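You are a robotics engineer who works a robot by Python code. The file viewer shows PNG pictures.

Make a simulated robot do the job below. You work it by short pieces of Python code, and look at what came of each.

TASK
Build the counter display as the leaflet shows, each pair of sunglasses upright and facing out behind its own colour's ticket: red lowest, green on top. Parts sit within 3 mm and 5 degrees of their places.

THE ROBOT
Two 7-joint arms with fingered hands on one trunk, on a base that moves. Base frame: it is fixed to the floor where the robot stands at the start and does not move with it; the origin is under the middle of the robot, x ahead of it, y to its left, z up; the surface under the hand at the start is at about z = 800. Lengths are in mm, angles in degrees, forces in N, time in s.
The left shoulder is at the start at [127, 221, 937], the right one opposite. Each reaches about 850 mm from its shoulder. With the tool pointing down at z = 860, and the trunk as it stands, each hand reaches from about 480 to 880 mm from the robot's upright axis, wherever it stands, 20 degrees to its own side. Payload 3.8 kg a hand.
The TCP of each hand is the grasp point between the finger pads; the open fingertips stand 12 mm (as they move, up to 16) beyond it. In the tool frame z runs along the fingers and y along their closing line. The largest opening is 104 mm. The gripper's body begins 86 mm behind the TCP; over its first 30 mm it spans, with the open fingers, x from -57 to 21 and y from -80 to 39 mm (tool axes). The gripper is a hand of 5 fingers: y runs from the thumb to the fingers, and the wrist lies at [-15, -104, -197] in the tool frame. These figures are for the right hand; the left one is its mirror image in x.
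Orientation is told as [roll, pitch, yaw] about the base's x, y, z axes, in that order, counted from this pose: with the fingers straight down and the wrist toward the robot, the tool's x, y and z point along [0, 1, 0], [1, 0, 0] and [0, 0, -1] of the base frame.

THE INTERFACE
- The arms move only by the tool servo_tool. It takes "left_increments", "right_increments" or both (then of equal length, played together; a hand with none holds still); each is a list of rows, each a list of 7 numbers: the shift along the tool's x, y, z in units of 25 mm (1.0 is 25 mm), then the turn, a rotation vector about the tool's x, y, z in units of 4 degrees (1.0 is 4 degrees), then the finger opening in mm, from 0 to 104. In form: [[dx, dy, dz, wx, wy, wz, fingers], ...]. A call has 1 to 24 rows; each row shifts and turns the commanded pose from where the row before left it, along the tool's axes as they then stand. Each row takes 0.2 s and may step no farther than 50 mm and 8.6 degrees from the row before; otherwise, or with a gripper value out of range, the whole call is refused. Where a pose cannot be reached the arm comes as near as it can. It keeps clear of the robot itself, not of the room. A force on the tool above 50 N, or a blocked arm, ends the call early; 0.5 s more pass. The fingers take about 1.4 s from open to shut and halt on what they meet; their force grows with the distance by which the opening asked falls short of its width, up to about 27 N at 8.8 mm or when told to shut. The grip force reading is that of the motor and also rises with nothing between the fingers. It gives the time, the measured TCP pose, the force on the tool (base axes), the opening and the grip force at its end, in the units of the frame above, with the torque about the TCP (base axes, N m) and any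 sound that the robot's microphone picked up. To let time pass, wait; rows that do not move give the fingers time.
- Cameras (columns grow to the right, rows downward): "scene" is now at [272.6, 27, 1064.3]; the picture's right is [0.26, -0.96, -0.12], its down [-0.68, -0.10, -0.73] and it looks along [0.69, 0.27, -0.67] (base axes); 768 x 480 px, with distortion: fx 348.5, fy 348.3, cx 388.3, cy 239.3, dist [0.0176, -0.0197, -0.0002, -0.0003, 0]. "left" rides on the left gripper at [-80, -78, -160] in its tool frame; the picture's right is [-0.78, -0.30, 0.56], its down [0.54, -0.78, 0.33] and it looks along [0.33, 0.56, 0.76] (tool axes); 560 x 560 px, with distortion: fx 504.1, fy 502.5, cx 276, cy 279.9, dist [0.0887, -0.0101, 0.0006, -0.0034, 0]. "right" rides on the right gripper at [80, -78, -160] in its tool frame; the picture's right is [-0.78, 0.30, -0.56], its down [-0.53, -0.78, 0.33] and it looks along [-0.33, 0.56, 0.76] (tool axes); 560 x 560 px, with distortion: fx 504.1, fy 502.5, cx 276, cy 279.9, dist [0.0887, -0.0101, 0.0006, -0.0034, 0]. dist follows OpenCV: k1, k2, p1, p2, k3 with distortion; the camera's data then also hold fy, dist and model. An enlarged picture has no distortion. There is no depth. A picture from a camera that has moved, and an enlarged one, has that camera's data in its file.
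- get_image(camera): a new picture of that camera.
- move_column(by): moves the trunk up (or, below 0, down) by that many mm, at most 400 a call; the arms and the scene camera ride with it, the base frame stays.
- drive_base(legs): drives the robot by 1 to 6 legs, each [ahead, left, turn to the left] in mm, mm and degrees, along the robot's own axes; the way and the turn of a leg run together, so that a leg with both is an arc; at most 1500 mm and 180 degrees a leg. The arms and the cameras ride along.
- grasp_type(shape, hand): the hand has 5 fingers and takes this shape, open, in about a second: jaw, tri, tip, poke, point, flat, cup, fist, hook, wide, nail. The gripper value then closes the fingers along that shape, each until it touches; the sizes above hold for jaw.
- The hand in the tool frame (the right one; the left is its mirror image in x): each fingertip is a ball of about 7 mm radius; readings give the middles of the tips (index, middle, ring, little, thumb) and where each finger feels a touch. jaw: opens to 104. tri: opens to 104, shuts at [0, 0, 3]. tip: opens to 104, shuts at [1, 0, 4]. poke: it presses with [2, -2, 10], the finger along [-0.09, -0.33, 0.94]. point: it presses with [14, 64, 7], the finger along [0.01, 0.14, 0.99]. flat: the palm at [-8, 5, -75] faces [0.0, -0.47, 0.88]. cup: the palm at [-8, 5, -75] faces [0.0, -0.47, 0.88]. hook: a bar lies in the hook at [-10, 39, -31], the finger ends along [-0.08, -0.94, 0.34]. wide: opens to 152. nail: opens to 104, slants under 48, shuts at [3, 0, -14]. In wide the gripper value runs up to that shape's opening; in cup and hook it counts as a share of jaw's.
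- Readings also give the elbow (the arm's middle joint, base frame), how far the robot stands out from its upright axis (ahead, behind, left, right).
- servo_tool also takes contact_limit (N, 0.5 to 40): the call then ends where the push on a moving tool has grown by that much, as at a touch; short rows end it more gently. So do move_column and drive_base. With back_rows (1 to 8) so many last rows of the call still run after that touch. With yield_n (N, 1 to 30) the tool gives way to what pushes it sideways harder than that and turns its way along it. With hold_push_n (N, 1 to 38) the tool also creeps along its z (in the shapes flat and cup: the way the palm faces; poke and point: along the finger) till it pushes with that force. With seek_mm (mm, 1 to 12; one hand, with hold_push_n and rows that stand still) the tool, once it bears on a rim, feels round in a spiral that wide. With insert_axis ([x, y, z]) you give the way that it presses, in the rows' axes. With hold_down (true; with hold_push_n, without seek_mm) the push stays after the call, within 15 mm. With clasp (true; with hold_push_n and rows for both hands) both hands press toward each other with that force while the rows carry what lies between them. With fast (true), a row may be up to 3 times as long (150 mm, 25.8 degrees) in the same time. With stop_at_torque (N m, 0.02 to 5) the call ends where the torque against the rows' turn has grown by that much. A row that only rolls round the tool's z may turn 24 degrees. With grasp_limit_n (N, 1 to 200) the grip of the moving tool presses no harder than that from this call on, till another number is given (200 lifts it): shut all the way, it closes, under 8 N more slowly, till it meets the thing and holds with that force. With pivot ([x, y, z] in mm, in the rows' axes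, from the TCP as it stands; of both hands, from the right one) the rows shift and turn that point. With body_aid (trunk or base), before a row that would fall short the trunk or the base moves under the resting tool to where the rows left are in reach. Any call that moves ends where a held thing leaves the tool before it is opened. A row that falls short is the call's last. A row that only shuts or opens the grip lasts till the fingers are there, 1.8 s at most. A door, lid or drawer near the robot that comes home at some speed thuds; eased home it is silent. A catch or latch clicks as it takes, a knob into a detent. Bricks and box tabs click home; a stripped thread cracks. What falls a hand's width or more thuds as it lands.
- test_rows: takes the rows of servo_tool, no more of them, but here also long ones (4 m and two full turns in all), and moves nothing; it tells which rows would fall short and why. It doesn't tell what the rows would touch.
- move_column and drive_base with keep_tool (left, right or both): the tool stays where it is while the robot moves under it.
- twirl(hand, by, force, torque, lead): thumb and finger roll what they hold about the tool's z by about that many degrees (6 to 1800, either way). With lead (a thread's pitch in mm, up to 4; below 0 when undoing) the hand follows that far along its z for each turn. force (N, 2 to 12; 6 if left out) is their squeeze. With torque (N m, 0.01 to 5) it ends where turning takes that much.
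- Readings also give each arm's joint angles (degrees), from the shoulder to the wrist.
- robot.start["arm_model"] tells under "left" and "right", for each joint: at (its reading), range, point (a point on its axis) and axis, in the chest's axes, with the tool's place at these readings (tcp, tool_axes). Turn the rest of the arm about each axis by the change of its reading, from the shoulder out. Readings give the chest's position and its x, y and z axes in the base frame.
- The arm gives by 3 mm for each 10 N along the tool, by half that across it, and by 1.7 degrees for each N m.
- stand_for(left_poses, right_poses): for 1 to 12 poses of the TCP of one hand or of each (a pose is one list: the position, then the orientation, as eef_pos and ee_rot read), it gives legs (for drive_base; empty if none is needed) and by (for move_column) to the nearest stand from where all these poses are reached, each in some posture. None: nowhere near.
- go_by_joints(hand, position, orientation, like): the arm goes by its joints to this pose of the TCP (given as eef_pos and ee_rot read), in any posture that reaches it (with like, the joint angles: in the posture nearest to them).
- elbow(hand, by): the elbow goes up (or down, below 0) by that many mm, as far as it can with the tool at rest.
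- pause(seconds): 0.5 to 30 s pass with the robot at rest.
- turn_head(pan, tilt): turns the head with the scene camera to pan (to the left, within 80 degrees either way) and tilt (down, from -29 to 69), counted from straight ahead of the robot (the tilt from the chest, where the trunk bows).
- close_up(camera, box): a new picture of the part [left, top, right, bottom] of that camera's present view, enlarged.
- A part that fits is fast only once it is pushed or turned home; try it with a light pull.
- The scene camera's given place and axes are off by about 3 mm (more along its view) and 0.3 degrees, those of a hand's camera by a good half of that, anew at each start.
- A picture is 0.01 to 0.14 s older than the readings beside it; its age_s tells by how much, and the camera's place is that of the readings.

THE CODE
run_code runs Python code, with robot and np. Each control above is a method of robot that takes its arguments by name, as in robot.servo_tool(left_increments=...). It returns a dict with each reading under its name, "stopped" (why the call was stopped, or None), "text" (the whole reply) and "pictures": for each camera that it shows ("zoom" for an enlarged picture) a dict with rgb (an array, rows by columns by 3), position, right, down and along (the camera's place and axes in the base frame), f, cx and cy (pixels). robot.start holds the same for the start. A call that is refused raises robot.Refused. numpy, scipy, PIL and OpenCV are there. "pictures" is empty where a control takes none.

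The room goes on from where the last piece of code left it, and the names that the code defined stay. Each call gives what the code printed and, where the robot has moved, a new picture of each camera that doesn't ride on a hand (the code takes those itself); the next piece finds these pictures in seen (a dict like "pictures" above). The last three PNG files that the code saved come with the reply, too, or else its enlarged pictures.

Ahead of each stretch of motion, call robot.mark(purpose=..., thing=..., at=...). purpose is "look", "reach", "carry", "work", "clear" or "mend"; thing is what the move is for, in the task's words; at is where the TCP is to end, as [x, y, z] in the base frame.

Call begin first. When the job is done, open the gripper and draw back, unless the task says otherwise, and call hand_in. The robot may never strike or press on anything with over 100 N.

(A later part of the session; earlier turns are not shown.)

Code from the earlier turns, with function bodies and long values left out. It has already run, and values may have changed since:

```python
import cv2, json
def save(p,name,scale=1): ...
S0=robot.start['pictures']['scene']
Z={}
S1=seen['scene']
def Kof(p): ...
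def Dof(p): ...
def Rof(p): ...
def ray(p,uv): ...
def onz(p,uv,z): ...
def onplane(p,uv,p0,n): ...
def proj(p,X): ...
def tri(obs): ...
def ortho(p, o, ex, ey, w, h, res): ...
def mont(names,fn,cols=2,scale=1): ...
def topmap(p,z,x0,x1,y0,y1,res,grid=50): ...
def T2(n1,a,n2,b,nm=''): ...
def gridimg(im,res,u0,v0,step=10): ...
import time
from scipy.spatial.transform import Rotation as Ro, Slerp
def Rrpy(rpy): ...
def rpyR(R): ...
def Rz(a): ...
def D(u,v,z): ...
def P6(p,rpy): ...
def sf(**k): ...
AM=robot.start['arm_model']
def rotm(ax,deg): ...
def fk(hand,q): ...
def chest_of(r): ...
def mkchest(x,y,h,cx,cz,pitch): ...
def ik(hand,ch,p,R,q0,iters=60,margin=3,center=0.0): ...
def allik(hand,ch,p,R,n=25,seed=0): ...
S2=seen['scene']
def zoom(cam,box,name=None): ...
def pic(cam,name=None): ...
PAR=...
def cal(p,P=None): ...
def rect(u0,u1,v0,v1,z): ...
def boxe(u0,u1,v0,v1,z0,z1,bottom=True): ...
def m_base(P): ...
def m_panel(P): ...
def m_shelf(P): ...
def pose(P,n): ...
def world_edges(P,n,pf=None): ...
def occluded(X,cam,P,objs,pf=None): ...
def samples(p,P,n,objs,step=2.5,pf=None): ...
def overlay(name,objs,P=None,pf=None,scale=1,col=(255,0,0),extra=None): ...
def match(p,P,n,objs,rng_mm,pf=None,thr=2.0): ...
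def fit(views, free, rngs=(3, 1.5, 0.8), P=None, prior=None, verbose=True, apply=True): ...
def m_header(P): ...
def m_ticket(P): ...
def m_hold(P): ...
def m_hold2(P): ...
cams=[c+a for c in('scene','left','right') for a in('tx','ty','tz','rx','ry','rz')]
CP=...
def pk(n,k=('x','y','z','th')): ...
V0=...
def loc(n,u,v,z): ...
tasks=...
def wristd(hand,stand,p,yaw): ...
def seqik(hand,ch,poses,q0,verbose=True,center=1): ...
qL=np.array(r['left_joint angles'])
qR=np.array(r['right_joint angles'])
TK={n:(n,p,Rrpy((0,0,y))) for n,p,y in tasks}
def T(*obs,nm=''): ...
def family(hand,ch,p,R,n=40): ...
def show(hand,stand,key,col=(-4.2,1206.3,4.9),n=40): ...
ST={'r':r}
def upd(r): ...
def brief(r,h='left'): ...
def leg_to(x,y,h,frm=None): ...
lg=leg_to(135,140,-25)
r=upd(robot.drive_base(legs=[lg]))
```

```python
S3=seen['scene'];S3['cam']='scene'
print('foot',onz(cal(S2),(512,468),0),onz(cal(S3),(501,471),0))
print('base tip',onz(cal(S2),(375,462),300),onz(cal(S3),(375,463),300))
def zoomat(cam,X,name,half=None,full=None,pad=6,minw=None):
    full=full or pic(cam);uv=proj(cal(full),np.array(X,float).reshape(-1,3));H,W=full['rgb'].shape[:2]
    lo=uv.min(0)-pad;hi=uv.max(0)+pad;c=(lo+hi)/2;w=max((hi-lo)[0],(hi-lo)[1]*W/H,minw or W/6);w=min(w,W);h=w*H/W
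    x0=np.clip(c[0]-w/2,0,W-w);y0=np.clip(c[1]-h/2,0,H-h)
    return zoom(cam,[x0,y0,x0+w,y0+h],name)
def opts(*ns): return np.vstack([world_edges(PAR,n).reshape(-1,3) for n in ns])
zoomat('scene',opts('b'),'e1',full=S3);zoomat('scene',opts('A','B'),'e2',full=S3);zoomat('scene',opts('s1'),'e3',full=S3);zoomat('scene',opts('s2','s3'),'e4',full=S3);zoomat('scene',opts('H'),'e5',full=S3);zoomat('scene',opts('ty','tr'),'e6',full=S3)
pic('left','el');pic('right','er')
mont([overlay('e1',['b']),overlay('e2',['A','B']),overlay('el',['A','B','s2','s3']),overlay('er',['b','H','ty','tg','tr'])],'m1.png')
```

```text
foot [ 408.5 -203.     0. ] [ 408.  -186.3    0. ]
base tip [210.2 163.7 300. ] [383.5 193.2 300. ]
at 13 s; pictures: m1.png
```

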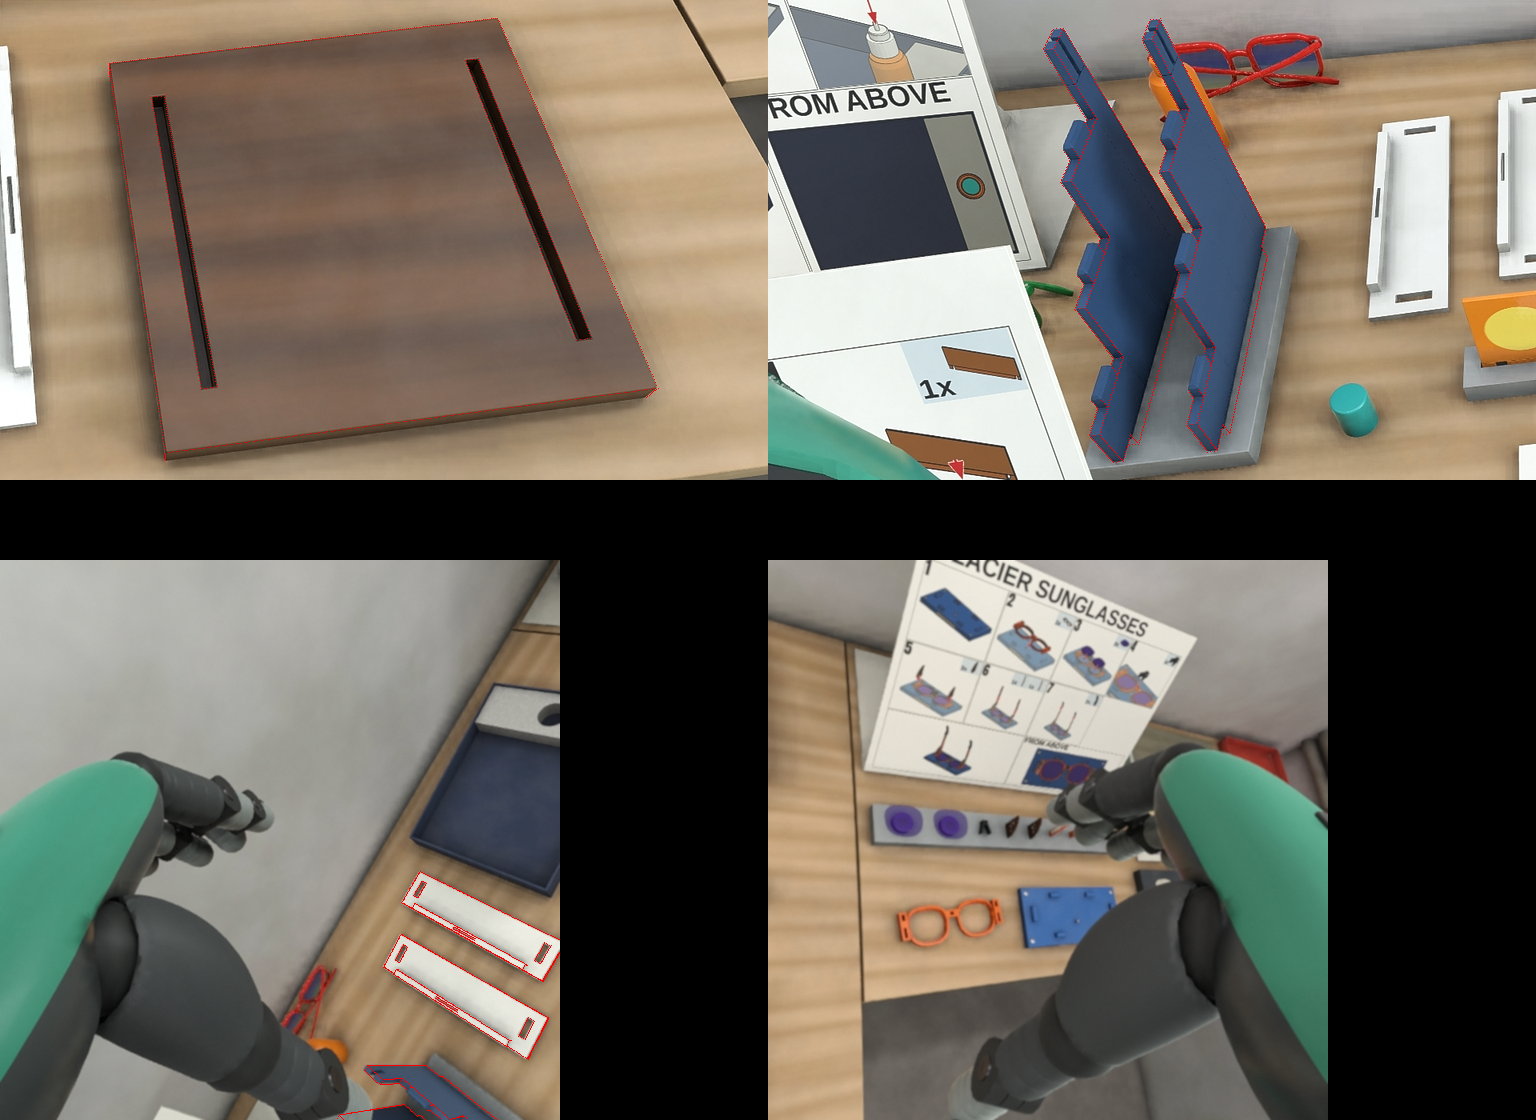

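```python
from scipy.interpolate import CubicSpline
def cur(h='left'):
    r=ST['r'];return np.array(r[h+'_eef_pos'],float),Rrpy(r[h+'_ee_rot'])
CMD={}
def mkrows(poses,p0,R0):
    rows=[]
    for p,R,g in poses:
        rows.append([float(x) for x in np.r_[R0.T@(p-p0)/25,np.degrees(Ro.from_matrix(R0.T@R).as_rotvec())/4,g]]);p0,R0=p,R
    return rows
def plan(p0,R0,g0,wps,v=40,w=7.5,blend=25,ease=True,vend=None):
    # wps: (pos,R,grip); rounded corners, eased speed
    P=[np.array(p0,float)]+[np.array(a[0],float) for a in wps];Rs=[R0]+[a[1] for a in wps];G=[g0]+[a[2] for a in wps]
    cost=[max(np.linalg.norm(P[i+1]-P[i]),np.degrees(Ro.from_matrix(Rs[i].T@Rs[i+1]).magnitude())*v/w,1e-3) for i in range(len(wps))]
    s=np.r_[0,np.cumsum(cost)];L=s[-1];sl=Slerp(s,Ro.from_matrix(Rs));P=np.array(P)
    def at(x):
        b=min(blend,x,L-x);xs=np.clip(x+np.linspace(-b,b,9),0,L)
        p=np.array([np.interp(xs,s,P[:,k]).mean() for k in range(3)])
        return p,sl(xs).mean().as_matrix(),float(np.interp(x,s,G))
    n=max(1,int(np.ceil(L/v)))
    while True:
        wt=np.ones(n)
        if ease and n>=3: wt[0]=.5;wt[-1]=.35
        if ease and n>=5: wt[-2]=.7
        if (wt/wt.sum()*L).max()<=v*1.001: break
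        n+=1
    return [at(min(x,L)) for x in np.cumsum(wt)/wt.sum()*L]
GR={'left':104.,'right':104.}
def start_pose(h):
    return CMD.get(h) or cur(h)
def test(h,wps,**k):
    p0,R0=start_pose(h);ps=plan(p0,R0,GR[h],wps,**k)
    if len(ps)>24: ps=[ps[int(i)] for i in np.linspace(len(ps)/24-1,len(ps)-1,24).round()]
    t=robot.test_rows(**{h+'_increments':mkrows(ps,p0,R0)});print('test:',t['text']);return t
def go(h,wps,v=40,w=7.5,blend=25,ease=True,quiet=False,hold=0,**kw):
    p0,R0=start_pose(h);ps=plan(p0,R0,GR[h],wps,v,w,blend,ease);ps+=[ps[-1]]*hold
    nch=int(np.ceil(len(ps)/24));sz=int(np.ceil(len(ps)/nch))
    for i in range(0,len(ps),sz):
        c=ps[i:i+sz];r=upd(robot.servo_tool(**{h+'_increments':mkrows(c,p0,R0)},**kw));p0,R0=c[-1][0],c[-1][1];GR[h]=c[-1][2]
        CMD[h]=(p0,R0)
        if r['stopped'] or 'short' in r['text']: CMD.pop(h);break
    if not quiet: brief(r,h);print('   off',cur(h)[0]-p0)
    return r
def grip(h,g,**kw):
    r=upd(robot.servo_tool(**{h+'_increments':[[0,0,0,0,0,0,float(g)]]},**kw));GR[h]=g;brief(r,h);print('   tips',r[h+'_fingertips']);return r
ch=chest_of(ST['r']);stand=ST['r']['robot x, y, heading']
RA=Rrpy((0,0,PAR['Ath']-90));gA=loc('A',32,0,117)
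for k in (('pA',gA,RA),('pAup',gA+[0,0,100],RA),('plR',D(32,-88,933),RA),('plL',D(32,88,933),RA)): show('left',stand,k,n=60)
test('left',[(gA+[0,0,100],RA,40),(gA,RA,30),(gA+[0,0,40],RA,0),(D(32,-88,990),RA,0),(D(32,-88,933),RA,0)])
```

```text
left [128.0, 132.7, -24.0] pA 39
     [145.  37. 142.  86.  41.  63.  43.] [ 475.  430. 1357.]
     [ 139.   32.  138.   86. -128.  -68. -142.] [ 490.  400. 1353.]
     [118.  15. 122.  86.  81.  89.  29.] [ 528.  308. 1296.]
     [ 32.  99. -48.  86. 140. -63. -86.] [ 374.  584. 1234.]
     [ 43.  98. -56.  86. -43.  64.  95.] [ 372.  586. 1226.]
     [ 71.  97. -80.  86. 132. -66. -82.] [ 368.  589. 1209.]
     [  97.    7.  104.   86.  -75. -109. -150.] [ 538.  261. 1207.]
     [ 105.   97. -111.   86.  -53.   69.  100.] [ 364.  591. 1191.]
     [ 117.   98. -121.   86.  124.  -71.  -79.] [ 362.  591. 1183.]
     [-61.  82.  57.  86. -56.  71. 101.] [ 362.  591. 1182.]
     [ -4.  60.  28.  86.  94. -93. -71.] [ 362.  555. 1067.]
     [ -1.  58.  29.  86. -89.  95. 109.] [ 363.  549. 1058.]
left [128.0, 132.7, -24.0] pAup 40
     [155.  29. 135.  87.  40.  73.  50.] [ 443.  407. 1406.]
     [ 152.   26.  132.   87. -135.  -75. -133.] [ 452.  390. 1404.]
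     [121.   8. 108.  87.  82. 102.  34.] [ 515.  279. 1322.]
     [ 113.    6.  101.   87.  -89. -110. -147.] [ 526.  263. 1287.]
     [ 69.  99. -63.  87. 129. -79. -73.] [ 359.  592. 1224.]
     [102.  98. -91.  87. -57.  82. 110.] [ 360.  592. 1201.]
     [105.  98. -94.  87. 123. -82. -70.] [ 360.  592. 1199.]
     [-61.  82.  74.  87. -59.  84. 111.] [ 361.  592. 1190.]
     [ -5.  71.  34.  87. -75.  97. 116.] [ 375.  574. 1123.]
     [   1.   68.   32.   87.  100. -100.  -63.] [ 380.  565. 1107.]
left [128.0, 132.7, -24.0] plR 20
     [ 131.   14. -142.  111.   85.   -9.   41.] [ 496.  267. 1355.]
     [ 131.   14. -142.  111.  -95.    9. -139.] [ 496.  267. 1355.]
     [  84.   36.  -91.  111. -113.   51. -159.] [ 538.  354. 1156.]
     [ 76.  36. -82. 111.  64. -57.  18.] [ 531.  356. 1125.]
     [  31.    6.  -32.  110. -147.   92.  167.] [393. 274. 951.]
     [  20.  -18.  -17.  110.   11. -101.  -35.] [301. 192. 944.]
left [128.0, 132.7, -24.0] plL 31
     [ 130.   65. -142.  138. -106.   30. -163.] [ 473.  501. 1265.]
     [ 72.  74. -82. 138.  71. -49.   7.] [ 455.  527. 1164.]
     [ 37.  68. -46. 138.  68. -59.   2.] [ 436.  525. 1105.]
     [   9.   37.  -14.  138. -125.   87.  167.] [363. 457. 969.]
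     [   5.   11.   -5.  138.   40. -105.  -30.] [297. 355. 915.]
test: every row is in reach
left fingertips at the last pose, as now bent (base frame): [[516.0, -136.0, 930.0], [533.0, -135.0, 929.0], [550.0, -134.0, 933.0], [565.0, -129.0, 952.0], [507.0, -20.0, 931.0]]
at 13 s; pictures: scene
```

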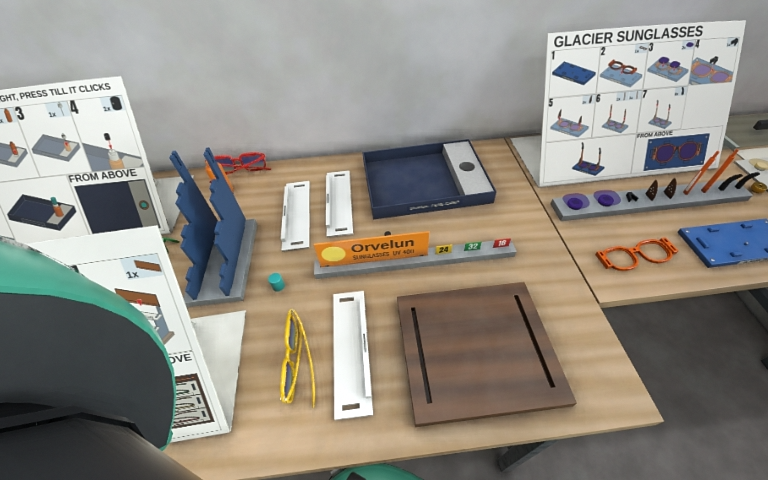

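```python
robot.mark(purpose='reach',thing='first side panel',at=[float(x) for x in gA])
r=upd(robot.grasp_type(shape='tri',hand='left'));print(r['left_fingertips'])
r=go('left',[(gA+[0,0,85],RA,32)])
print(r['left_fingertips'])
pic('left','f1');S=pic('scene','fs1')
cp,cR=cur()
zoomat('scene',[cp+[0,90,130],cp+[0,-80,-100],cp+[60,0,130]],'f2',full=S)
mont([overlay('f1',['A','B']),overlay('f2',['A','B'])],'m1.png')
```

```text
[[-8.7, 58.3, 2.3], [9.0, 59.1, 4.5], [24.9, -7.3, -50.0], [36.8, -10.0, -56.7], [0.3, -59.0, 2.0]]
stop: None | pos [685.0, 443.3, 1019.0] [-0.1, -0.2, -82.6] F [-0.6, 0.3, -0.2] T [0.01, -0.03, 0.01] gap 30.5 grip 0.0 
   q [5.0, 63.9, 30.7, 86.0, 95.7, -102.8, -64.3] elbow [382.3, 551.2, 1091.7] base [128.0, 132.7, -24.0] chest [121.5, 132.2, 1207.4]
   >> left joints allow a turn about the tool's z of: [40.0, -150.0]
   >> stops so far: 1
   off [1.9 2.5 0.3]
[[-7.7, 23.3, 4.0], [9.4, 22.6, 3.8], [25.4, -6.8, -55.1], [36.2, -7.9, -62.2], [0.1, -23.4, 3.1]]
at 16 s; pictures: scene, m1.png
```

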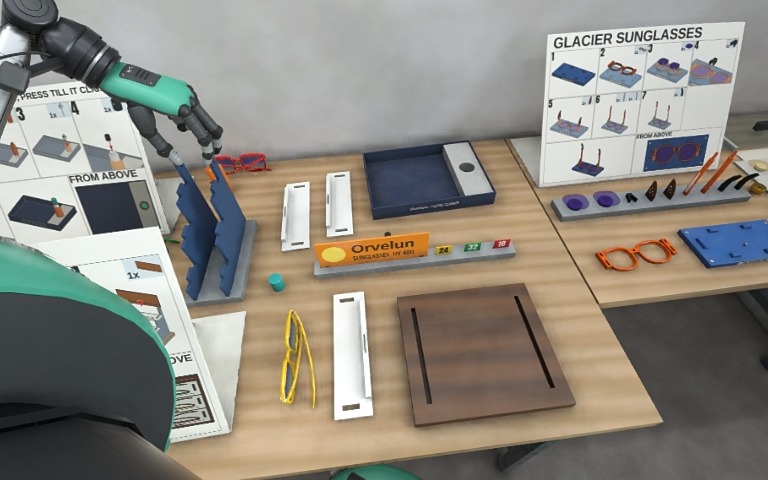

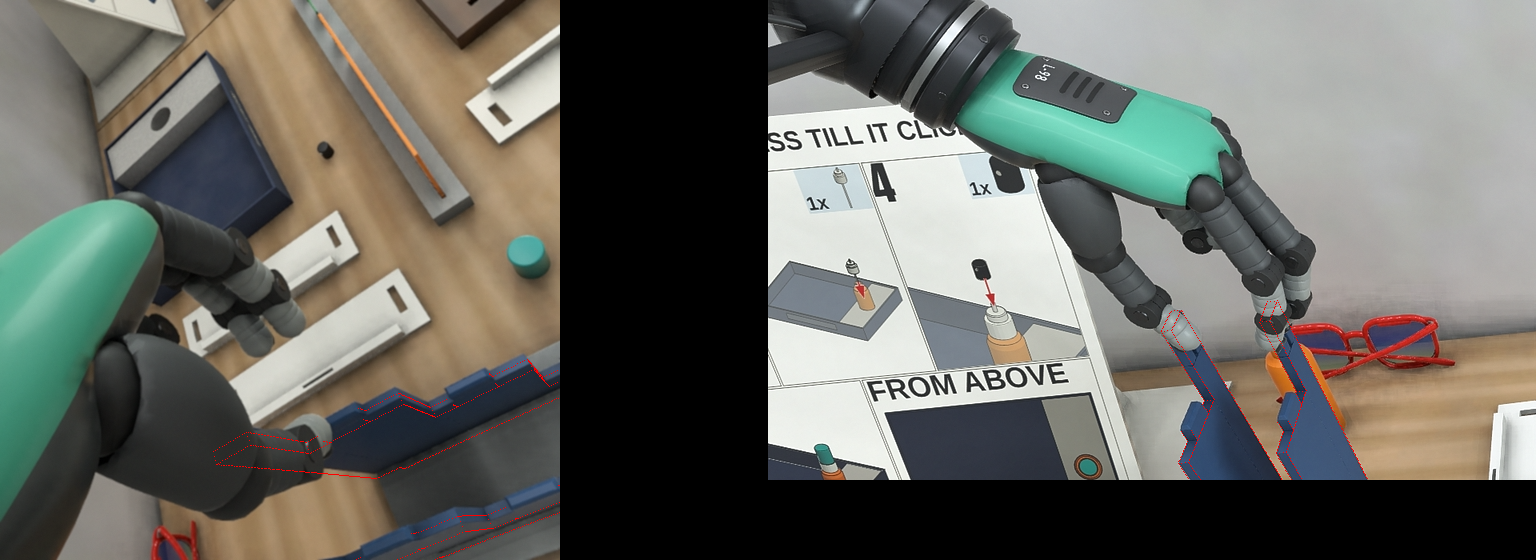

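```python
zoom('scene',[115,70,243,150],'f3');zoom('left',[100,200,340,440],'f4')
def tool2w(h,x): p,R=cur(h);return p+np.array(x,float)@R.T
def drawpts(im,p,X,col=(255,255,0),rad=None):
    im=im.copy();q=cal(p)
    for x in np.array(X,float).reshape(-1,3):
        u,v=proj(q,x);d=np.linalg.norm(x-q['position'])
        cv2.circle(im,(int(round(u)),int(round(v))),int(round((rad or 0)*q['f']/d)) or 2,col,1,cv2.LINE_AA)
    return im
tips=tool2w('left',ST['r']['left_fingertips'])
mont([drawpts(Z['f3']['rgb'],Z['f3'],tips,rad=7),drawpts(Z['f4']['rgb'],Z['f4'],tips,rad=7)],'m1.png')
```

```text
at 16 s; pictures: m1.png
```

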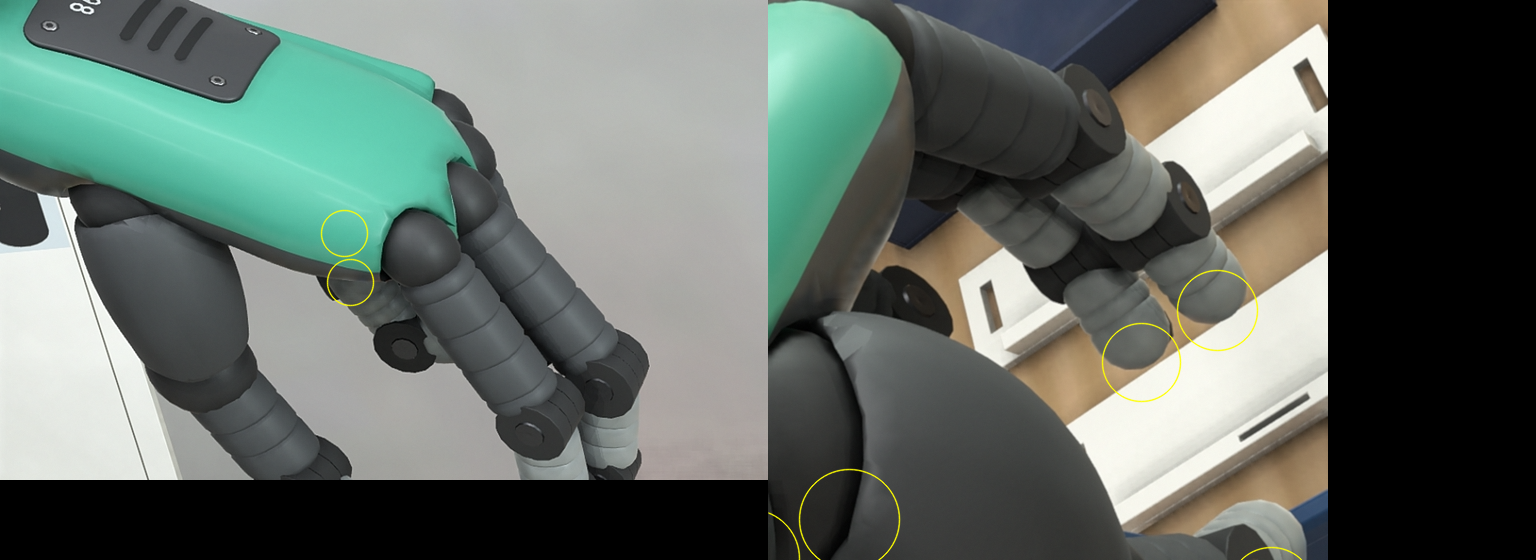

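```python
zoomat('left',opts('A'),'f5');zoomat('left',opts('s2','s3'),'f6');zoomat('left',opts('H'),'f7')
# mask of the hand in the left camera's picture
def handmask(name,poly_full,full):
    p=Z[name];d=ray(full,poly_full);uv=proj(p,np.array(full['position'])+d*200)
    m=np.zeros(p['rgb'].shape[:2],np.uint8);cv2.fillPoly(m,[np.round(uv).astype(np.int32)],1);p['mask']=m>0
HP=[(0,250),(100,190),(150,190),(250,225),(312,310),(305,345),(270,365),(250,400),(320,405),(338,440),(320,480),(250,520),(200,525),(150,500),(110,490),(60,560),(0,560)]
for k in('f1','f5','f6','f7'): handmask(k,HP,Z['f1'])
V1=[('e1',['b'],[]),('e2',['A','B'],['q2']),('e3',['s1'],[]),('e4',['s2','s3'],['H']),('e5',['H'],['q']),('el',['s2','s3'],[]),('f5',['A','B'],['q2']),('f6',['s2','s3'],[]),('f1',['s1','b','H'],['q'])]
PAR.update(qz=816,q2z=816.5,qx=644,qy=95,q2x=648,q2y=464.5)
CP2={k:(0,v[1]/4) for k,v in CP.items()}
VV=[v for v in V0 if v[0] not in('a3','br1','d3')]+V1
fit(VV,cams+sum([pk(n) for n in ['b','s1','s2','s3','A','B','H']],[]),rngs=(2,1),prior=CP2)
p,R=cur()
for nm,a,b in [('ring joint',(404,348),(145,297)),('index PIP',(530,437),(329,106))]:
    X=T(('f3',a),('f4',b),nm=nm);print((X-p)@R)
mont([drawpts(Z['f3']['rgb'],Z['f3'],tips,rad=7),drawpts(Z['f4']['rgb'],Z['f4'],tips,rad=7)],'m1.png')
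```

```text
scenetx=0.92 scenety=-2.94 scenetz=0.10 scenerx=-0.18 scenery=-0.36 scenerz=-0.09 lefttx=-1.30 leftty=-3.40 lefttz=0.38 leftrx=-0.23 leftry=0.17 leftrz=0.13 righttx=0.05 rightty=0.41 righttz=-0.58 rightrx=-0.04 rightry=-0.01 rightrz=-0.03 bx=472.21 by=4.26 bz=815.31 bth=7.44 s1x=473.95 s1y=174.43 s1z=804.84 s1th=97.60 s2x=769.08 s2y=373.38 s2z=804.87 s2th=-80.62 s3x=806.02 s3y=285.43 s3z=804.79 s3th=-82.47 Ax=651.23 Ay=436.77 Az=815.92 Ath=7.51 Bx=644.17 By=492.42 Bz=815.85 Bth=7.52 Hx=633.98 Hy=170.27 Hz=880.42 Hth=7.49
a5/b:203,0.16 a5/s1:249,0.08 a6/b:242,0.14 d1/b:256,0.11 br2/b:91,0.08 a4/s1:269,0.08 d2/s1:271,0.08 a7/s2:226,0.07 a7/s3:158,0.08 bl2/s2:266,0.07 bl2/s3:268,0.07 d5/s2:262,0.07 d5/s3:230,0.11 b5/s2:243,0.10 b5/s3:169,0.13 a1/A:251,0.18 a1/B:231,0.19 c1/A:127,0.12 c1/B:125,0.13 c2/A:104,0.10 c2/B:121,0.11 c3/A:75,0.13 c3/B:73,0.10 d4/A:232,0.12 d4/B:226,0.16 cl1/A:70,0.08 cl1/B:65,0.19 cl2/A:113,0.06 cl4/A:113,0.05 a2/H:98,0.11 e1/b:261,0.14 e2/A:235,0.15 e2/B:227,0.19 e3/s1:271,0.11 e4/s2:267,0.09 e4/s3:267,0.09 e5/H:98,0.11 el/s2:269,0.27 el/s3:253,0.23 f5/A:35,0.64 f5/B:16,0.78 f6/s2:117,0.20 f6/s3:82,0.28 f1/s1:75,0.31 f1/b:14,0.80 f1/H:110,0.22
ring joint [ 688.7  431.2 1073.1] [array([  2.6, -21.4]), array([38.5,  6.3])]
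[  2.   12.6 -54. ]
index PIP [ 669.9  401.4 1055.5] [array([ 1.4, -5.1]), array([8.3, 1.9])]
[-20.4  39.8 -36.4]
at 16 s; pictures: m1.png
```

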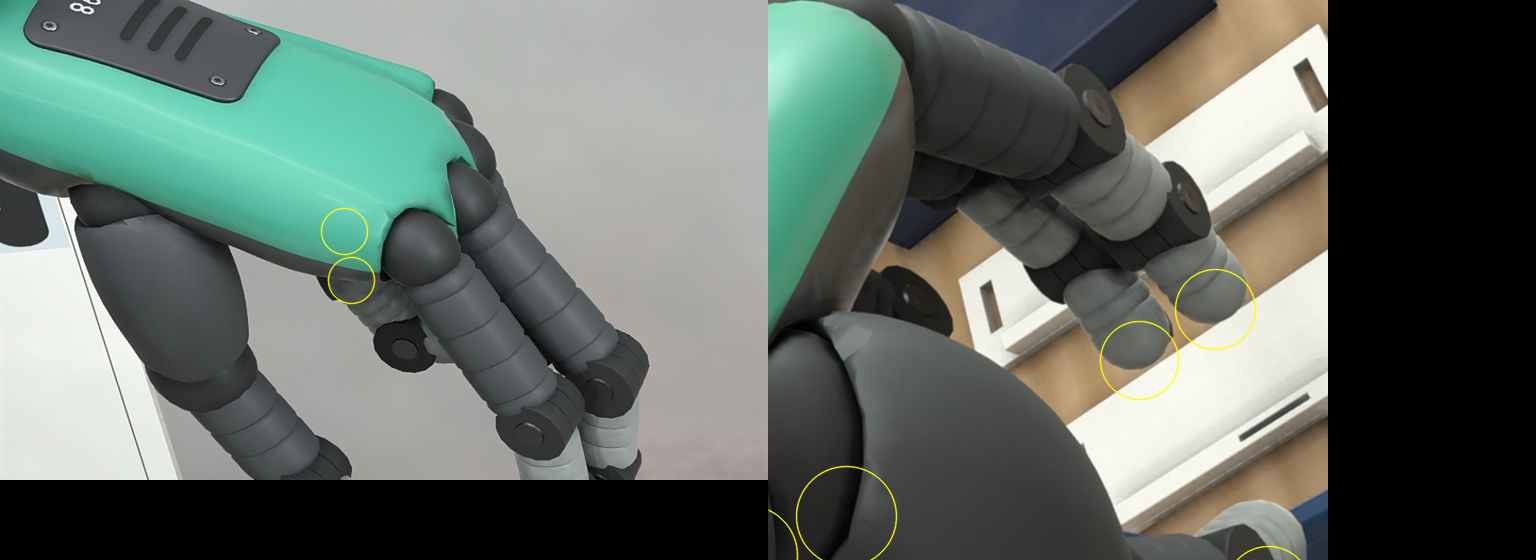

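```python
AX=('tx','ty','tz','rx','ry','rz');SN={}
def snap(p):
    if 'snap' not in p:
        key=(p['cam'],)+tuple(np.round(p['position'],1))+tuple(np.round(p['along'],3))
        p['snap']=SN.setdefault(key,'n%d'%len(SN))
    return p['snap']
def cal(p,P=None):
    P=P or PAR;c=p['cam'];s=snap(p)
    if 'R_' not in p: p['R_']=Rof(p)
    R=p['R_'];x=np.array([P[c+a]+P.get(s+a,0.) for a in AX])
    q=dict(p);q['position']=np.array(p['position'],float)+R.T@x[:3]
    Rn=Ro.from_rotvec(np.radians(x[3:])).as_matrix().T@R;q['right'],q['down'],q['along']=Rn;q['Rc']=Rn;return q
def Rof(p):
    if 'Rc' in p: return p['Rc']
    R=np.array([p['right'],p['down'],p['along']],float);u,s,vt=np.linalg.svd(R);return u@vt
def snapfree(views,st=.5,sr=.1):
    pr={}
    for v in views:
        s=snap(Z[v[0]])
        for a in AX: PAR.setdefault(s+a,0.);pr[s+a]=(0,st if a[0]=='t' else sr)
    return pr
def fit(views,free,rngs=(3,1.5,.8),P=None,prior=None,verbose=True,apply=True,show=None,wt=.4):
    P=dict(P or PAR);P0=dict(P);prior=prior or {}
    pm=np.array([prior[k][0] if k in prior else P0[k] for k in free]);ps=np.array([prior[k][1] if k in prior else 10 for k in free])
    for rng in rngs:
        M=[]
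        for v in views:
            for n in v[1]:
                m=match(Z[v[0]],P,n,list(v[1])+list(v[2]),rng,v[3] if len(v)>3 else None)
                if m and len(m['idx']): m['v']=v[0];M.append(m)
        def raw(x):
            Q=dict(P);Q.update(zip(free,x));out=[];EC={};CC={}
            for m in M:
                k=(m['n'],id(m['pf']))
                if k not in EC: EC[k]=world_edges(Q,m['n'],m['pf'])
                if m['v'] not in CC: CC[m['v']]=cal(m['p'],Q)
                E=EC[k];X=E[m['idx'],0]+(E[m['idx'],1]-E[m['idx'],0])*m['ts'][:,None]
                out.append(((proj(CC[m['v']],X)-m['tgt'])*m['nr']).sum(1)/m['ppm'])
            return out
        x=np.array([P[k] for k in free],float);sg=max(.15,rng/5)
        e0=np.concatenate(raw(x));J=np.array([(np.concatenate(raw(x+np.eye(len(x))[i]*1e-3))-e0)/1e-3 for i in range(len(x))]).T
        for outer in range(2):
            e0=np.concatenate(raw(x));dx=np.zeros(len(x))
            for it in range(25):
                s_=sg*max(1,4-it*.3) if outer==0 else sg
                e=e0+J@dx;w=wt**2/sg**2/(1+(e/s_)**2)
                Hs=J.T@(J*w[:,None])+np.diag(1/ps**2)
                dx=np.linalg.solve(Hs,-J.T@(w*e0)-(x-pm)/ps**2)
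            x=x+dx
        P.update(zip(free,x))
    sd=np.sqrt(np.diag(np.linalg.inv(Hs)))
    if verbose:
        print(' '.join('%s=%.2f(%.2f)'%(k,P[k],s) for k,s in zip(free,sd) if (show and show(k)) or (not show and not(k[0]=='n' and k[1].isdigit()))))
        print(' '.join('%s/%s:%d,%.2f'%(m['v'],m['n'],len(o),np.median(np.abs(o))) for m,o in zip(M,raw(x))))
    if apply: PAR.update(P)
    return P
t0=time.time()
VV2=VV+[('f7',['H'],['q']),('f2',['A','B'],['q2'])]
VV2=[v for v in VV2 if v[0]!='f2']
SP=snapfree(VV2)
fit(VV2,cams+list(SP)+sum([pk(n) for n in ['b','s1','s2','s3','A','B','H']],[]),rngs=(4,2,1),prior={**CP,**SP})
for k,s in SN.items():
    if s+'tx' in PAR: print(s,k[:4],np.array([PAR[s+a] for a in AX[:3]]),np.round([PAR[s+a] for a in AX[3:]],2).tolist())
print(time.time()-t0)
mont([overlay('f5',['A','B']),drawpts(Z['f4']['rgb'],Z['f4'],tips,rad=7)],'m1.png')
```

```text
scenetx=0.74(0.59) scenety=-1.60(0.83) scenetz=-0.70(0.66) scenerx=-0.23(0.05) scenery=-0.26(0.07) scenerz=-0.05(0.07) lefttx=0.63(0.70) leftty=-1.88(0.61) lefttz=0.27(0.74) leftrx=-0.11(0.07) leftry=0.17(0.07) leftrz=0.23(0.07) righttx=0.18(1.19) rightty=1.48(1.18) righttz=-1.34(1.38) rightrx=-0.14(0.14) rightry=0.00(0.14) rightrz=-0.06(0.12) bx=470.39(0.57) by=3.01(0.45) bz=814.53(0.90) bth=7.39(0.08) s1x=472.55(0.49) s1y=173.39(0.45) s1z=803.42(0.89) s1th=97.50(0.08) s2x=768.38(0.52) s2y=372.15(0.60) s2z=802.98(0.90) s2th=-80.75(0.08) s3x=805.10(0.49) s3y=284.01(0.63) s3z=802.99(0.90) s3th=-82.60(0.08) Ax=650.35(0.55) Ay=435.74(0.51) Az=814.34(0.90) Ath=7.38(0.08) Bx=643.25(0.59) By=491.34(0.50) Bz=814.26(0.90) Bth=7.41(0.08) Hx=632.50(0.49) Hy=168.97(0.51) Hz=879.25(0.90) Hth=7.39(0.08)
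a5/b:203,0.16 a5/s1:249,0.07 a6/b:242,0.14 d1/b:256,0.10 br2/b:91,0.08 a4/s1:269,0.06 d2/s1:271,0.07 a7/s2:225,0.06 a7/s3:157,0.08 bl2/s2:265,0.08 bl2/s3:268,0.10 d5/s2:261,0.07 d5/s3:229,0.07 b5/s2:242,0.09 b5/s3:168,0.07 a1/A:250,0.17 a1/B:229,0.18 c1/A:126,0.10 c1/B:125,0.13 c2/A:104,0.08 c2/B:119,0.12 c3/A:75,0.11 c3/B:73,0.08 d4/A:232,0.13 d4/B:224,0.15 cl1/A:70,0.07 cl1/B:65,0.11 cl2/A:113,0.04 cl4/A:113,0.04 a2/H:96,0.11 e1/b:261,0.09 e2/A:235,0.14 e2/B:228,0.17 e3/s1:271,0.08 e4/s2:266,0.06 e4/s3:266,0.10 e5/H:96,0.04 el/s2:268,0.24 el/s3:253,0.21 f5/A:119,0.13 f5/B:71,0.21 f6/s2:173,0.10 f6/s3:112,0.10 f1/s1:99,0.25 f1/b:18,0.29 f1/H:110,0.20 f7/H:110,0.16
n0 ('scene', np.float64(272.6), np.float64(27.0), np.float64(1064.3)) [0.6 0.2 0.1] [-0.01, -0.01, -0.01]
n1 ('scene', np.float64(109.8), np.float64(34.5), np.float64(1333.7)) [-0.3  0.   0.2] [-0.01, -0.02, 0.0]
n2 ('right', np.float64(411.3), np.float64(-5.5), np.float64(1191.8)) [ 0.   0.1 -0.1] [-0.05, 0.0, -0.02]
n3 ('left', np.float64(346.5), np.float64(315.6), np.float64(1288.5)) [-0.4 -0.4  0.4] [-0.04, 0.01, 0.04]
n4 ('scene', np.float64(245.2), np.float64(78.0), np.float64(1102.1)) [-0.5 -0.2 -0.5] [-0.0, -0.02, 0.02]
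n5 ('scene', np.float64(241.5), np.float64(116.4), np.float64(1333.6)) [ 0.2 -0.1  0.2] [0.0, 0.03, -0.02]
n6 ('left', np.float64(573.5), np.float64(275.9), np.float64(1517.7)) [ 0.1 -0.1  0. ] [0.03, 0.04, -0.05]
n7 ('left', np.float64(595.4), np.float64(506.5), np.float64(1180.0)) [ 0.4  0.4 -0.3] [-0.02, 0.0, 0.08]
3.359851837158203
at 16 s; pictures: m1.png
```

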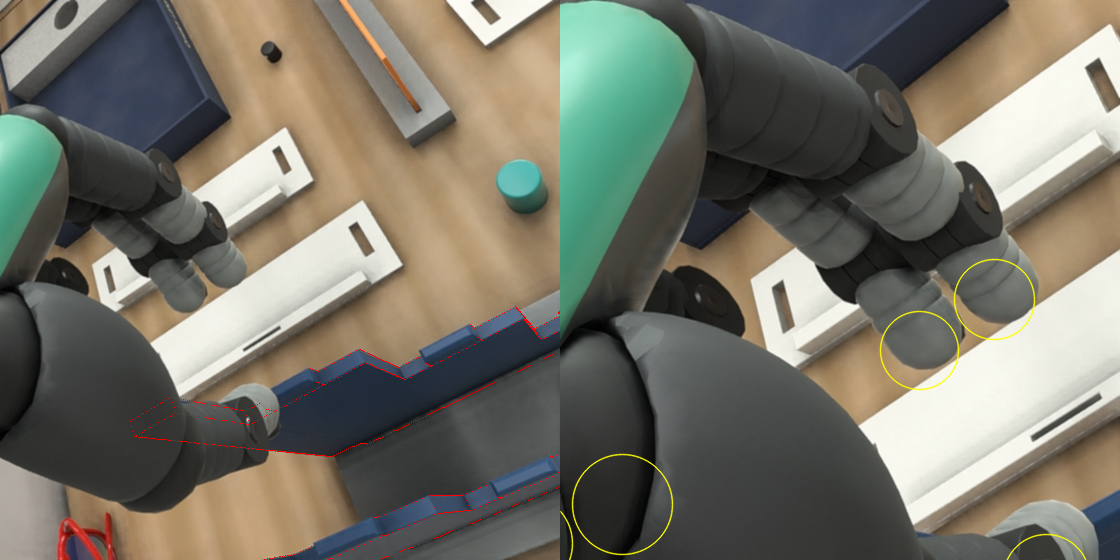

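```python
TH=PAR['bth'];C0=np.array([PAR['bx'],PAR['by'],0])
RA=Rrpy((0,0,PAR['Ath']-90));gA=loc('A',32,0,116)
r=upd(robot.elbow(hand='left',by=170));brief(r)
r=upd(robot.grasp_type(shape='jaw',hand='left'));GR['left']=104;CMD.clear();brief(r)
r=go('left',[(gA+[0,0,70],RA,40),(gA+[0,0,35],RA,28)],v=25,hold=1)
print(r['left_fingertips'])
pic('left','g1');S=pic('scene','gs1')
cp,cR=cur()
zoomat('scene',[cp+[0,90,100],cp+[0,-80,-60],cp+[60,0,100]],'g2',full=S)
mont([overlay('g1',['A','B']),overlay('g2',['A','B'])],'m1.png')
```

```text
stop: None | pos [685.0, 441.8, 1020.4] [-0.1, -0.2, -82.6] F [1.4, 0.2, 0.6] T [-0.03, 0.03, -0.02] gap 31.3 grip 0.1 
   q [-53.7, 81.4, 65.3, 85.9, 119.9, -83.3, -70.5] elbow [359.9, 587.7, 1184.7] base [128.0, 132.7, -24.0] chest [121.6, 132.1, 1207.3]
   >> left hand out of reach, approached as far as the arm can: row 1
   >> stops so far: 1
stop: None | pos [684.7, 442.3, 1020.1] [-0.1, -0.1, -82.6] F [0.2, 0.6, 0.3] T [0.01, -0.01, -0.03] gap 96.5 grip 0.0 
   q [-53.6, 81.4, 65.2, 85.9, 119.9, -83.4, -70.4] elbow [359.9, 587.7, 1184.7] base [128.0, 132.7, -24.0] chest [121.6, 132.1, 1207.3]
   >> stops so far: 1
stop: None | pos [680.8, 438.9, 964.1] [0.1, 0.1, -82.5] F [-0.4, -1.0, 0.2] T [0.0, 0.01, 0.01] gap 34.2 grip 0.1 
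   q [-44.2, 79.0, 49.4, 87.0, 118.0, -77.4, -73.9] elbow [356.1, 588.5, 1169.3] base [128.0, 132.7, -24.0] chest [121.2, 131.9, 1207.9]
   >> left joints allow a turn about the tool's z of: [110.0, -220.0]
   >> stops so far: 1
   off [-1.3 -0.9 -1.2]
[[-5.8, 20.4, 4.2], [11.0, 21.8, 4.5], [27.0, 23.0, 0.1], [44.5, 24.7, -11.8], [-0.3, -27.4, 3.2]]
at 21 s; pictures: scene, m1.png
```

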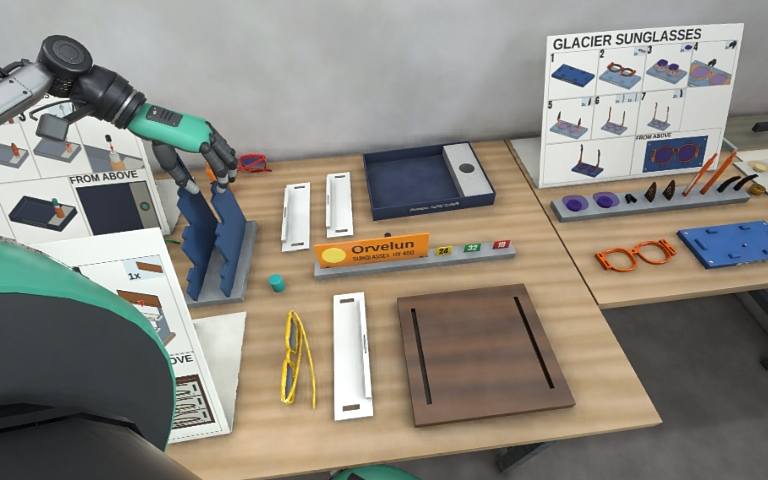

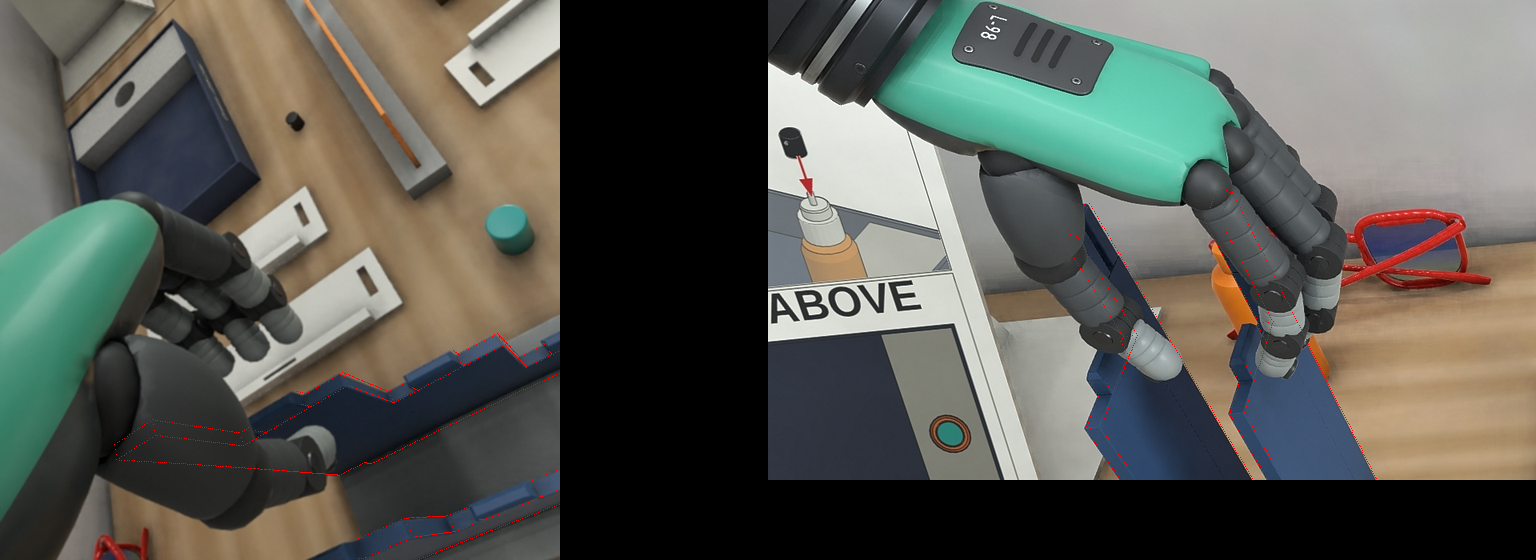

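```python
def simpath(h,q0,ch,poses,center=0):
    q=np.array(q0,float);out=[]
    P,R,_,_=fk(h,q);pp=ch[1]@P+ch[0];RR=ch[1]@R
    for p,R1,*_ in poses:
        sl=Slerp([0,1],Ro.from_matrix([RR,R1]))
        for t in(.33,.66,1): q,e,pts=ik(h,ch,pp+(p-pp)*t,sl(t).as_matrix(),q,margin=1,center=center)
        pp,RR=p,R1;out.append((q,e,pts))
    return out
ch=chest_of(ST['r'])
o=simpath('left',[7.8,121.9,31.6,86.7,116.4,-85.0,13.1],ch,plan(np.array([676.8,317.9,1358.1]),Rrpy([0,0,-24.1]),0,[(np.array([685,443,1019.]),RA,0)]))
print(o[-1][0],o[-1][2][3],'real [5.0, 63.9, 30.7, 86.0, 95.7, -102.8, -64.3]')
o=simpath('left',[-53.6,81.4,65.2,85.9,119.9,-83.4,-70.4],ch,plan(np.array([684.7,442.3,1020.1]),RA,0,[(np.array([680.8,438.9,964.1]),RA,0)]))
print(o[-1][0],o[-1][2][3],'real [-44.2, 79.0, 49.4, 87.0, 118.0, -77.4, -73.9]')
def rectdist(X,c):
    o=c[0];ex=c[1]-c[0];ey=c[3]-c[0];W=np.linalg.norm(ex);H=np.linalg.norm(ey);ex=ex/W;ey=ey/H
    d=X-o;return np.linalg.norm(d-np.clip(d@ex,0,W)[:,None]*ex-np.clip(d@ey,0,H)[:,None]*ey,axis=1)
LEAF=np.array([[420,790,1066],[497,377,1066],[349,356,800],[272,769,800.]])
def armclear(pts):
    out=[]
    for i,j in((1,3),(3,4),(4,5),(3,5)):
        out.append(rectdist(pts[i]+(pts[j]-pts[i])*np.linspace(0,1,20)[:,None],LEAF).min())
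    return np.round(out)
print('earlier',armclear(fk('left',[5.0,63.9,30.7,86.0,95.7,-102.8,-64.3])[2]@ch[1].T+ch[0]))
def preview(h,wps,q0=None,ch=None,every=2,p0=None,center=0):
    ch=ch or chest_of(ST['r']);q0=ST['r'][h+'_joint angles'] if q0 is None else q0
    P,R,_,_=fk(h,q0);ps=plan(ch[1]@P+ch[0],ch[1]@R,0,wps,ease=False);o=simpath(h,q0,ch,ps,center)
    for i,(a,b) in enumerate(zip(ps,o)):
        if i%every==0 or i==len(ps)-1: print(np.round(a[0]),np.round(b[0]),'e%.0f'%b[1],'elb',np.round(b[2][3]),armclear(b[2]))
    return o[-1][0]
RD=Rrpy((0,0,TH-90))
q=preview('left',[(gA,RA,0),(gA+[0,0,100],RA,0),(D(32,-88,1030),RD,0),(D(32,-88,930),RD,0)])
```

```text
[   7.2   62.6   30.2   85.5   93.7 -104.2  -64.6] [ 384.5  547.6 1084.6] real [5.0, 63.9, 30.7, 86.0, 95.7, -102.8, -64.3]
[-56.9  80.8  59.1  86.7 121.5 -75.4 -75.4] [ 356.4  589.  1181.1] real [-44.2, 79.0, 49.4, 87.0, 118.0, -77.4, -73.9]
earlier [83. 46. 60. 54.]
[682. 440. 945.] [-45.  80.  46.  86. 120. -75. -76.] e0 elb [ 358.  587. 1170.] [143.  93.  93.  95.]
[ 682.  439. 1012.] [-42.  80.  55.  87. 117. -84. -70.] e0 elb [ 359.  587. 1173.] [145. 115. 116. 117.]
[ 663.  382. 1030.] [-42.  79.  56.  98. 115. -81. -59.] e0 elb [ 356.  588. 1171.] [145. 119. 121. 122.]
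[ 639.  308. 1030.] [-42.  81.  55. 110. 114. -73. -47.] e0 elb [ 364.  585. 1179.] [146. 126. 127. 129.]
[ 615.  233. 1030.] [-44.  88.  53. 118. 112. -63. -36.] e0 elb [ 388.  575. 1201.] [153. 143. 144. 144.]
[ 591.  159. 1030.] [-45. 100.  52. 123. 110. -53. -23.] e0 elb [ 426.  548. 1238.] [176. 171. 171. 168.]
[ 567.   85. 1030.] [-47. 115.  53. 124. 106. -43.  -8.] e0 elb [ 466.  499. 1279.] [206. 202. 195. 191.]
[ 543.   10. 1030.] [-50. 131.  55. 121. 103. -36.   6.] e0 elb [ 496.  430. 1314.] [226. 233. 233. 225.]
[ 519.  -63. 1029.] [-53. 146.  59. 114.  99. -34.  18.] e0 elb [ 511.  355. 1329.] [235. 261. 270. 257.]
[513. -80. 969.] [-65. 146.  62. 114.  82. -32.  27.] e9 elb [ 530.  346. 1281.] [203. 217. 230. 214.]
[513. -80. 930.] [-65. 146.  55. 115.  73. -25.  34.] e22 elb [ 530.  348. 1278.] [200. 209. 215. 204.]
at 21 s; pictures: none, as the robot has not moved
```

```python
def start_pose(h): return cur(h)
r=go('left',[(gA,RA,22)],v=15,contact_limit=6)
if not r['stopped']:
    r=grip('left',0)
    pic('left','h1');S=pic('scene');zoomat('scene',opts('A'),'h2',full=S)
    mont([overlay('h1',['A','B']),overlay('h2',['A','B'])],'m1.png')
```

```text
stop: None | pos [683.1, 440.2, 930.7] [0.1, 0.1, -83.0] F [0.0, -0.5, -0.5] T [0.01, 0.02, 0.01] gap 23.1 grip 0.0 
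   q [-44.6, 80.4, 43.3, 84.9, 120.7, -72.8, -78.5] elbow [360.5, 585.0, 1171.2] base [128.0, 132.7, -24.0] chest [121.2, 131.9, 1207.9]
   >> left joints allow a turn about the tool's z of: [110.0, -220.0]
   >> stops so far: 1
   off [1.  0.4 0.4]
stop: None | pos [682.9, 440.1, 930.6] [0.2, 0.1, -83.3] F [-0.4, 0.4, -0.4] T [0.01, 0.04, -0.17] gap 0.5 grip 26.9 
   q [-44.6, 80.5, 43.3, 84.8, 120.8, -72.9, -78.8] elbow [360.5, 585.0, 1171.2] base [128.0, 132.7, -24.0] chest [121.2, 131.9, 1207.9]
   >> left_touch: [[-6.8, 0.8, 4.3], [9.9, 0.8, 3.3], [27.3, 1.0, 1.7], [42.2, 0.0, -12.4], [-2.2, -4.8, 2.6]]
   >> left joints allow a turn about the tool's z of: [110.0, -220.0]
   >> stops so far: 1
   tips [[-6.9, 5.1, 3.7], [9.5, 5.5, 3.0], [26.4, 5.0, 1.4], [41.5, 5.0, -11.8], [-0.2, -8.9, 1.8]]
at 24 s; pictures: scene, m1.png
```

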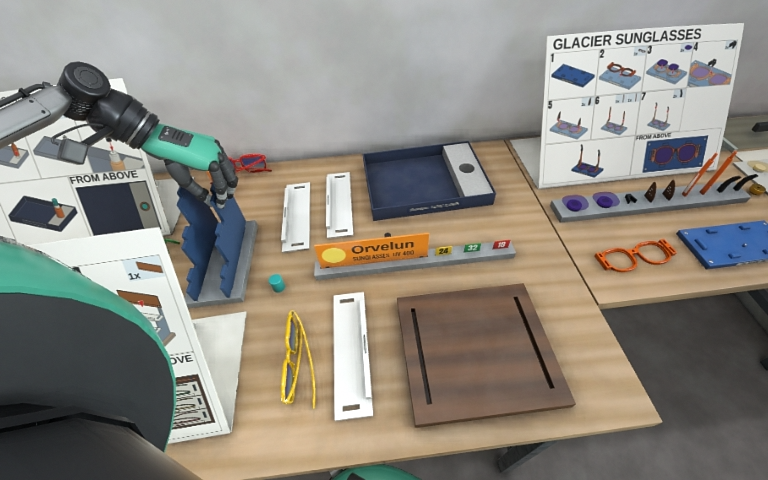

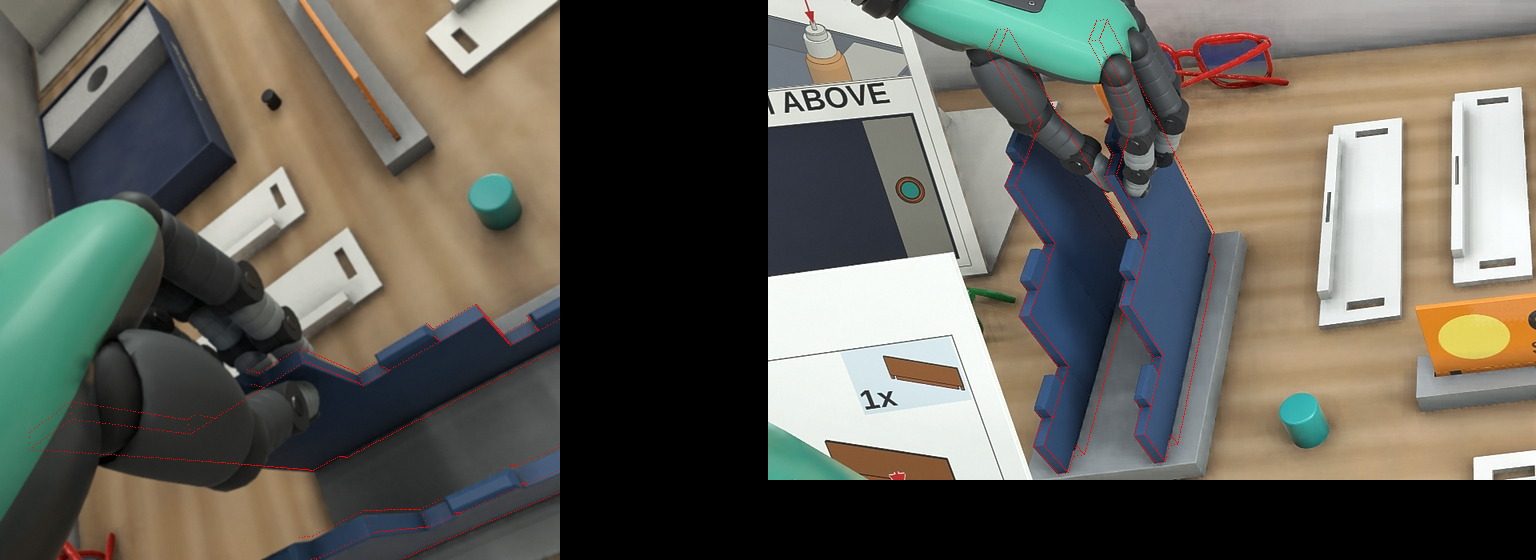

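```python
robot.mark(purpose='carry',thing='first side panel',at=[float(x) for x in D(32,-88,930)])
p,R=cur()
r=go('left',[(p+[0,0,20],R,0),(p+[0,0,90],R,0)],v=18)
print(r['left_fingertips'])
HELD={}
def hold(n,h,p=None,R=None):
    if p is None: p,R=cur(h)
    o,Ro_=pose(PAR,n);HELD[n]=(h,R.T@(o-p),R.T@Ro_)
def setpose(n,o,R):
    e=Ro.from_matrix(R).as_euler('xyz',degrees=True);PAR.update({n+'x':o[0],n+'y':o[1],n+'z':o[2],n+'ro':e[0],n+'pi':e[1],n+'th':e[2]})
def follow(n):
    h,t,Q=HELD[n];p,R=cur(h);setpose(n,p+R@t,R@Q)
P6K=('x','y','z','ro','pi','th')
A0=pose(PAR,'A')
hold('A','left',p,R);follow('A')
pic('left','i1');S=pic('scene');zoomat('scene',opts('A'),'i2',full=S)
mont([overlay('i1',['A','B']),overlay('i2',['A','B'])],'m1.png')
```

```text
stop: None | pos [683.0, 440.4, 1020.8] [0.1, 0.2, -82.9] F [-0.5, 0.2, -0.4] T [-0.03, 0.01, 0.02] gap 0.1 grip 27.4 
   q [-38.4, 79.7, 52.8, 86.5, 116.5, -85.5, -69.3] elbow [362.8, 588.0, 1171.2] base [128.0, 132.7, -24.0] chest [121.2, 132.0, 1207.9]
   >> left_touch: [[-6.9, 4.5, 4.3], [8.1, 1.3, 2.3], [25.9, -3.2, -1.0], -, [-1.2, -3.2, 1.4]]
   >> left joints allow a turn about the tool's z of: [110.0, -220.0]
   >> stops so far: 1
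   off [0.1 0.3 0.2]
[[-5.6, 8.0, 4.9], [10.5, 5.2, 3.5], [27.2, 2.9, 0.3], [41.3, 2.5, -13.3], [-2.4, -7.3, 2.3]]
at 26 s; pictures: scene, m1.png
```

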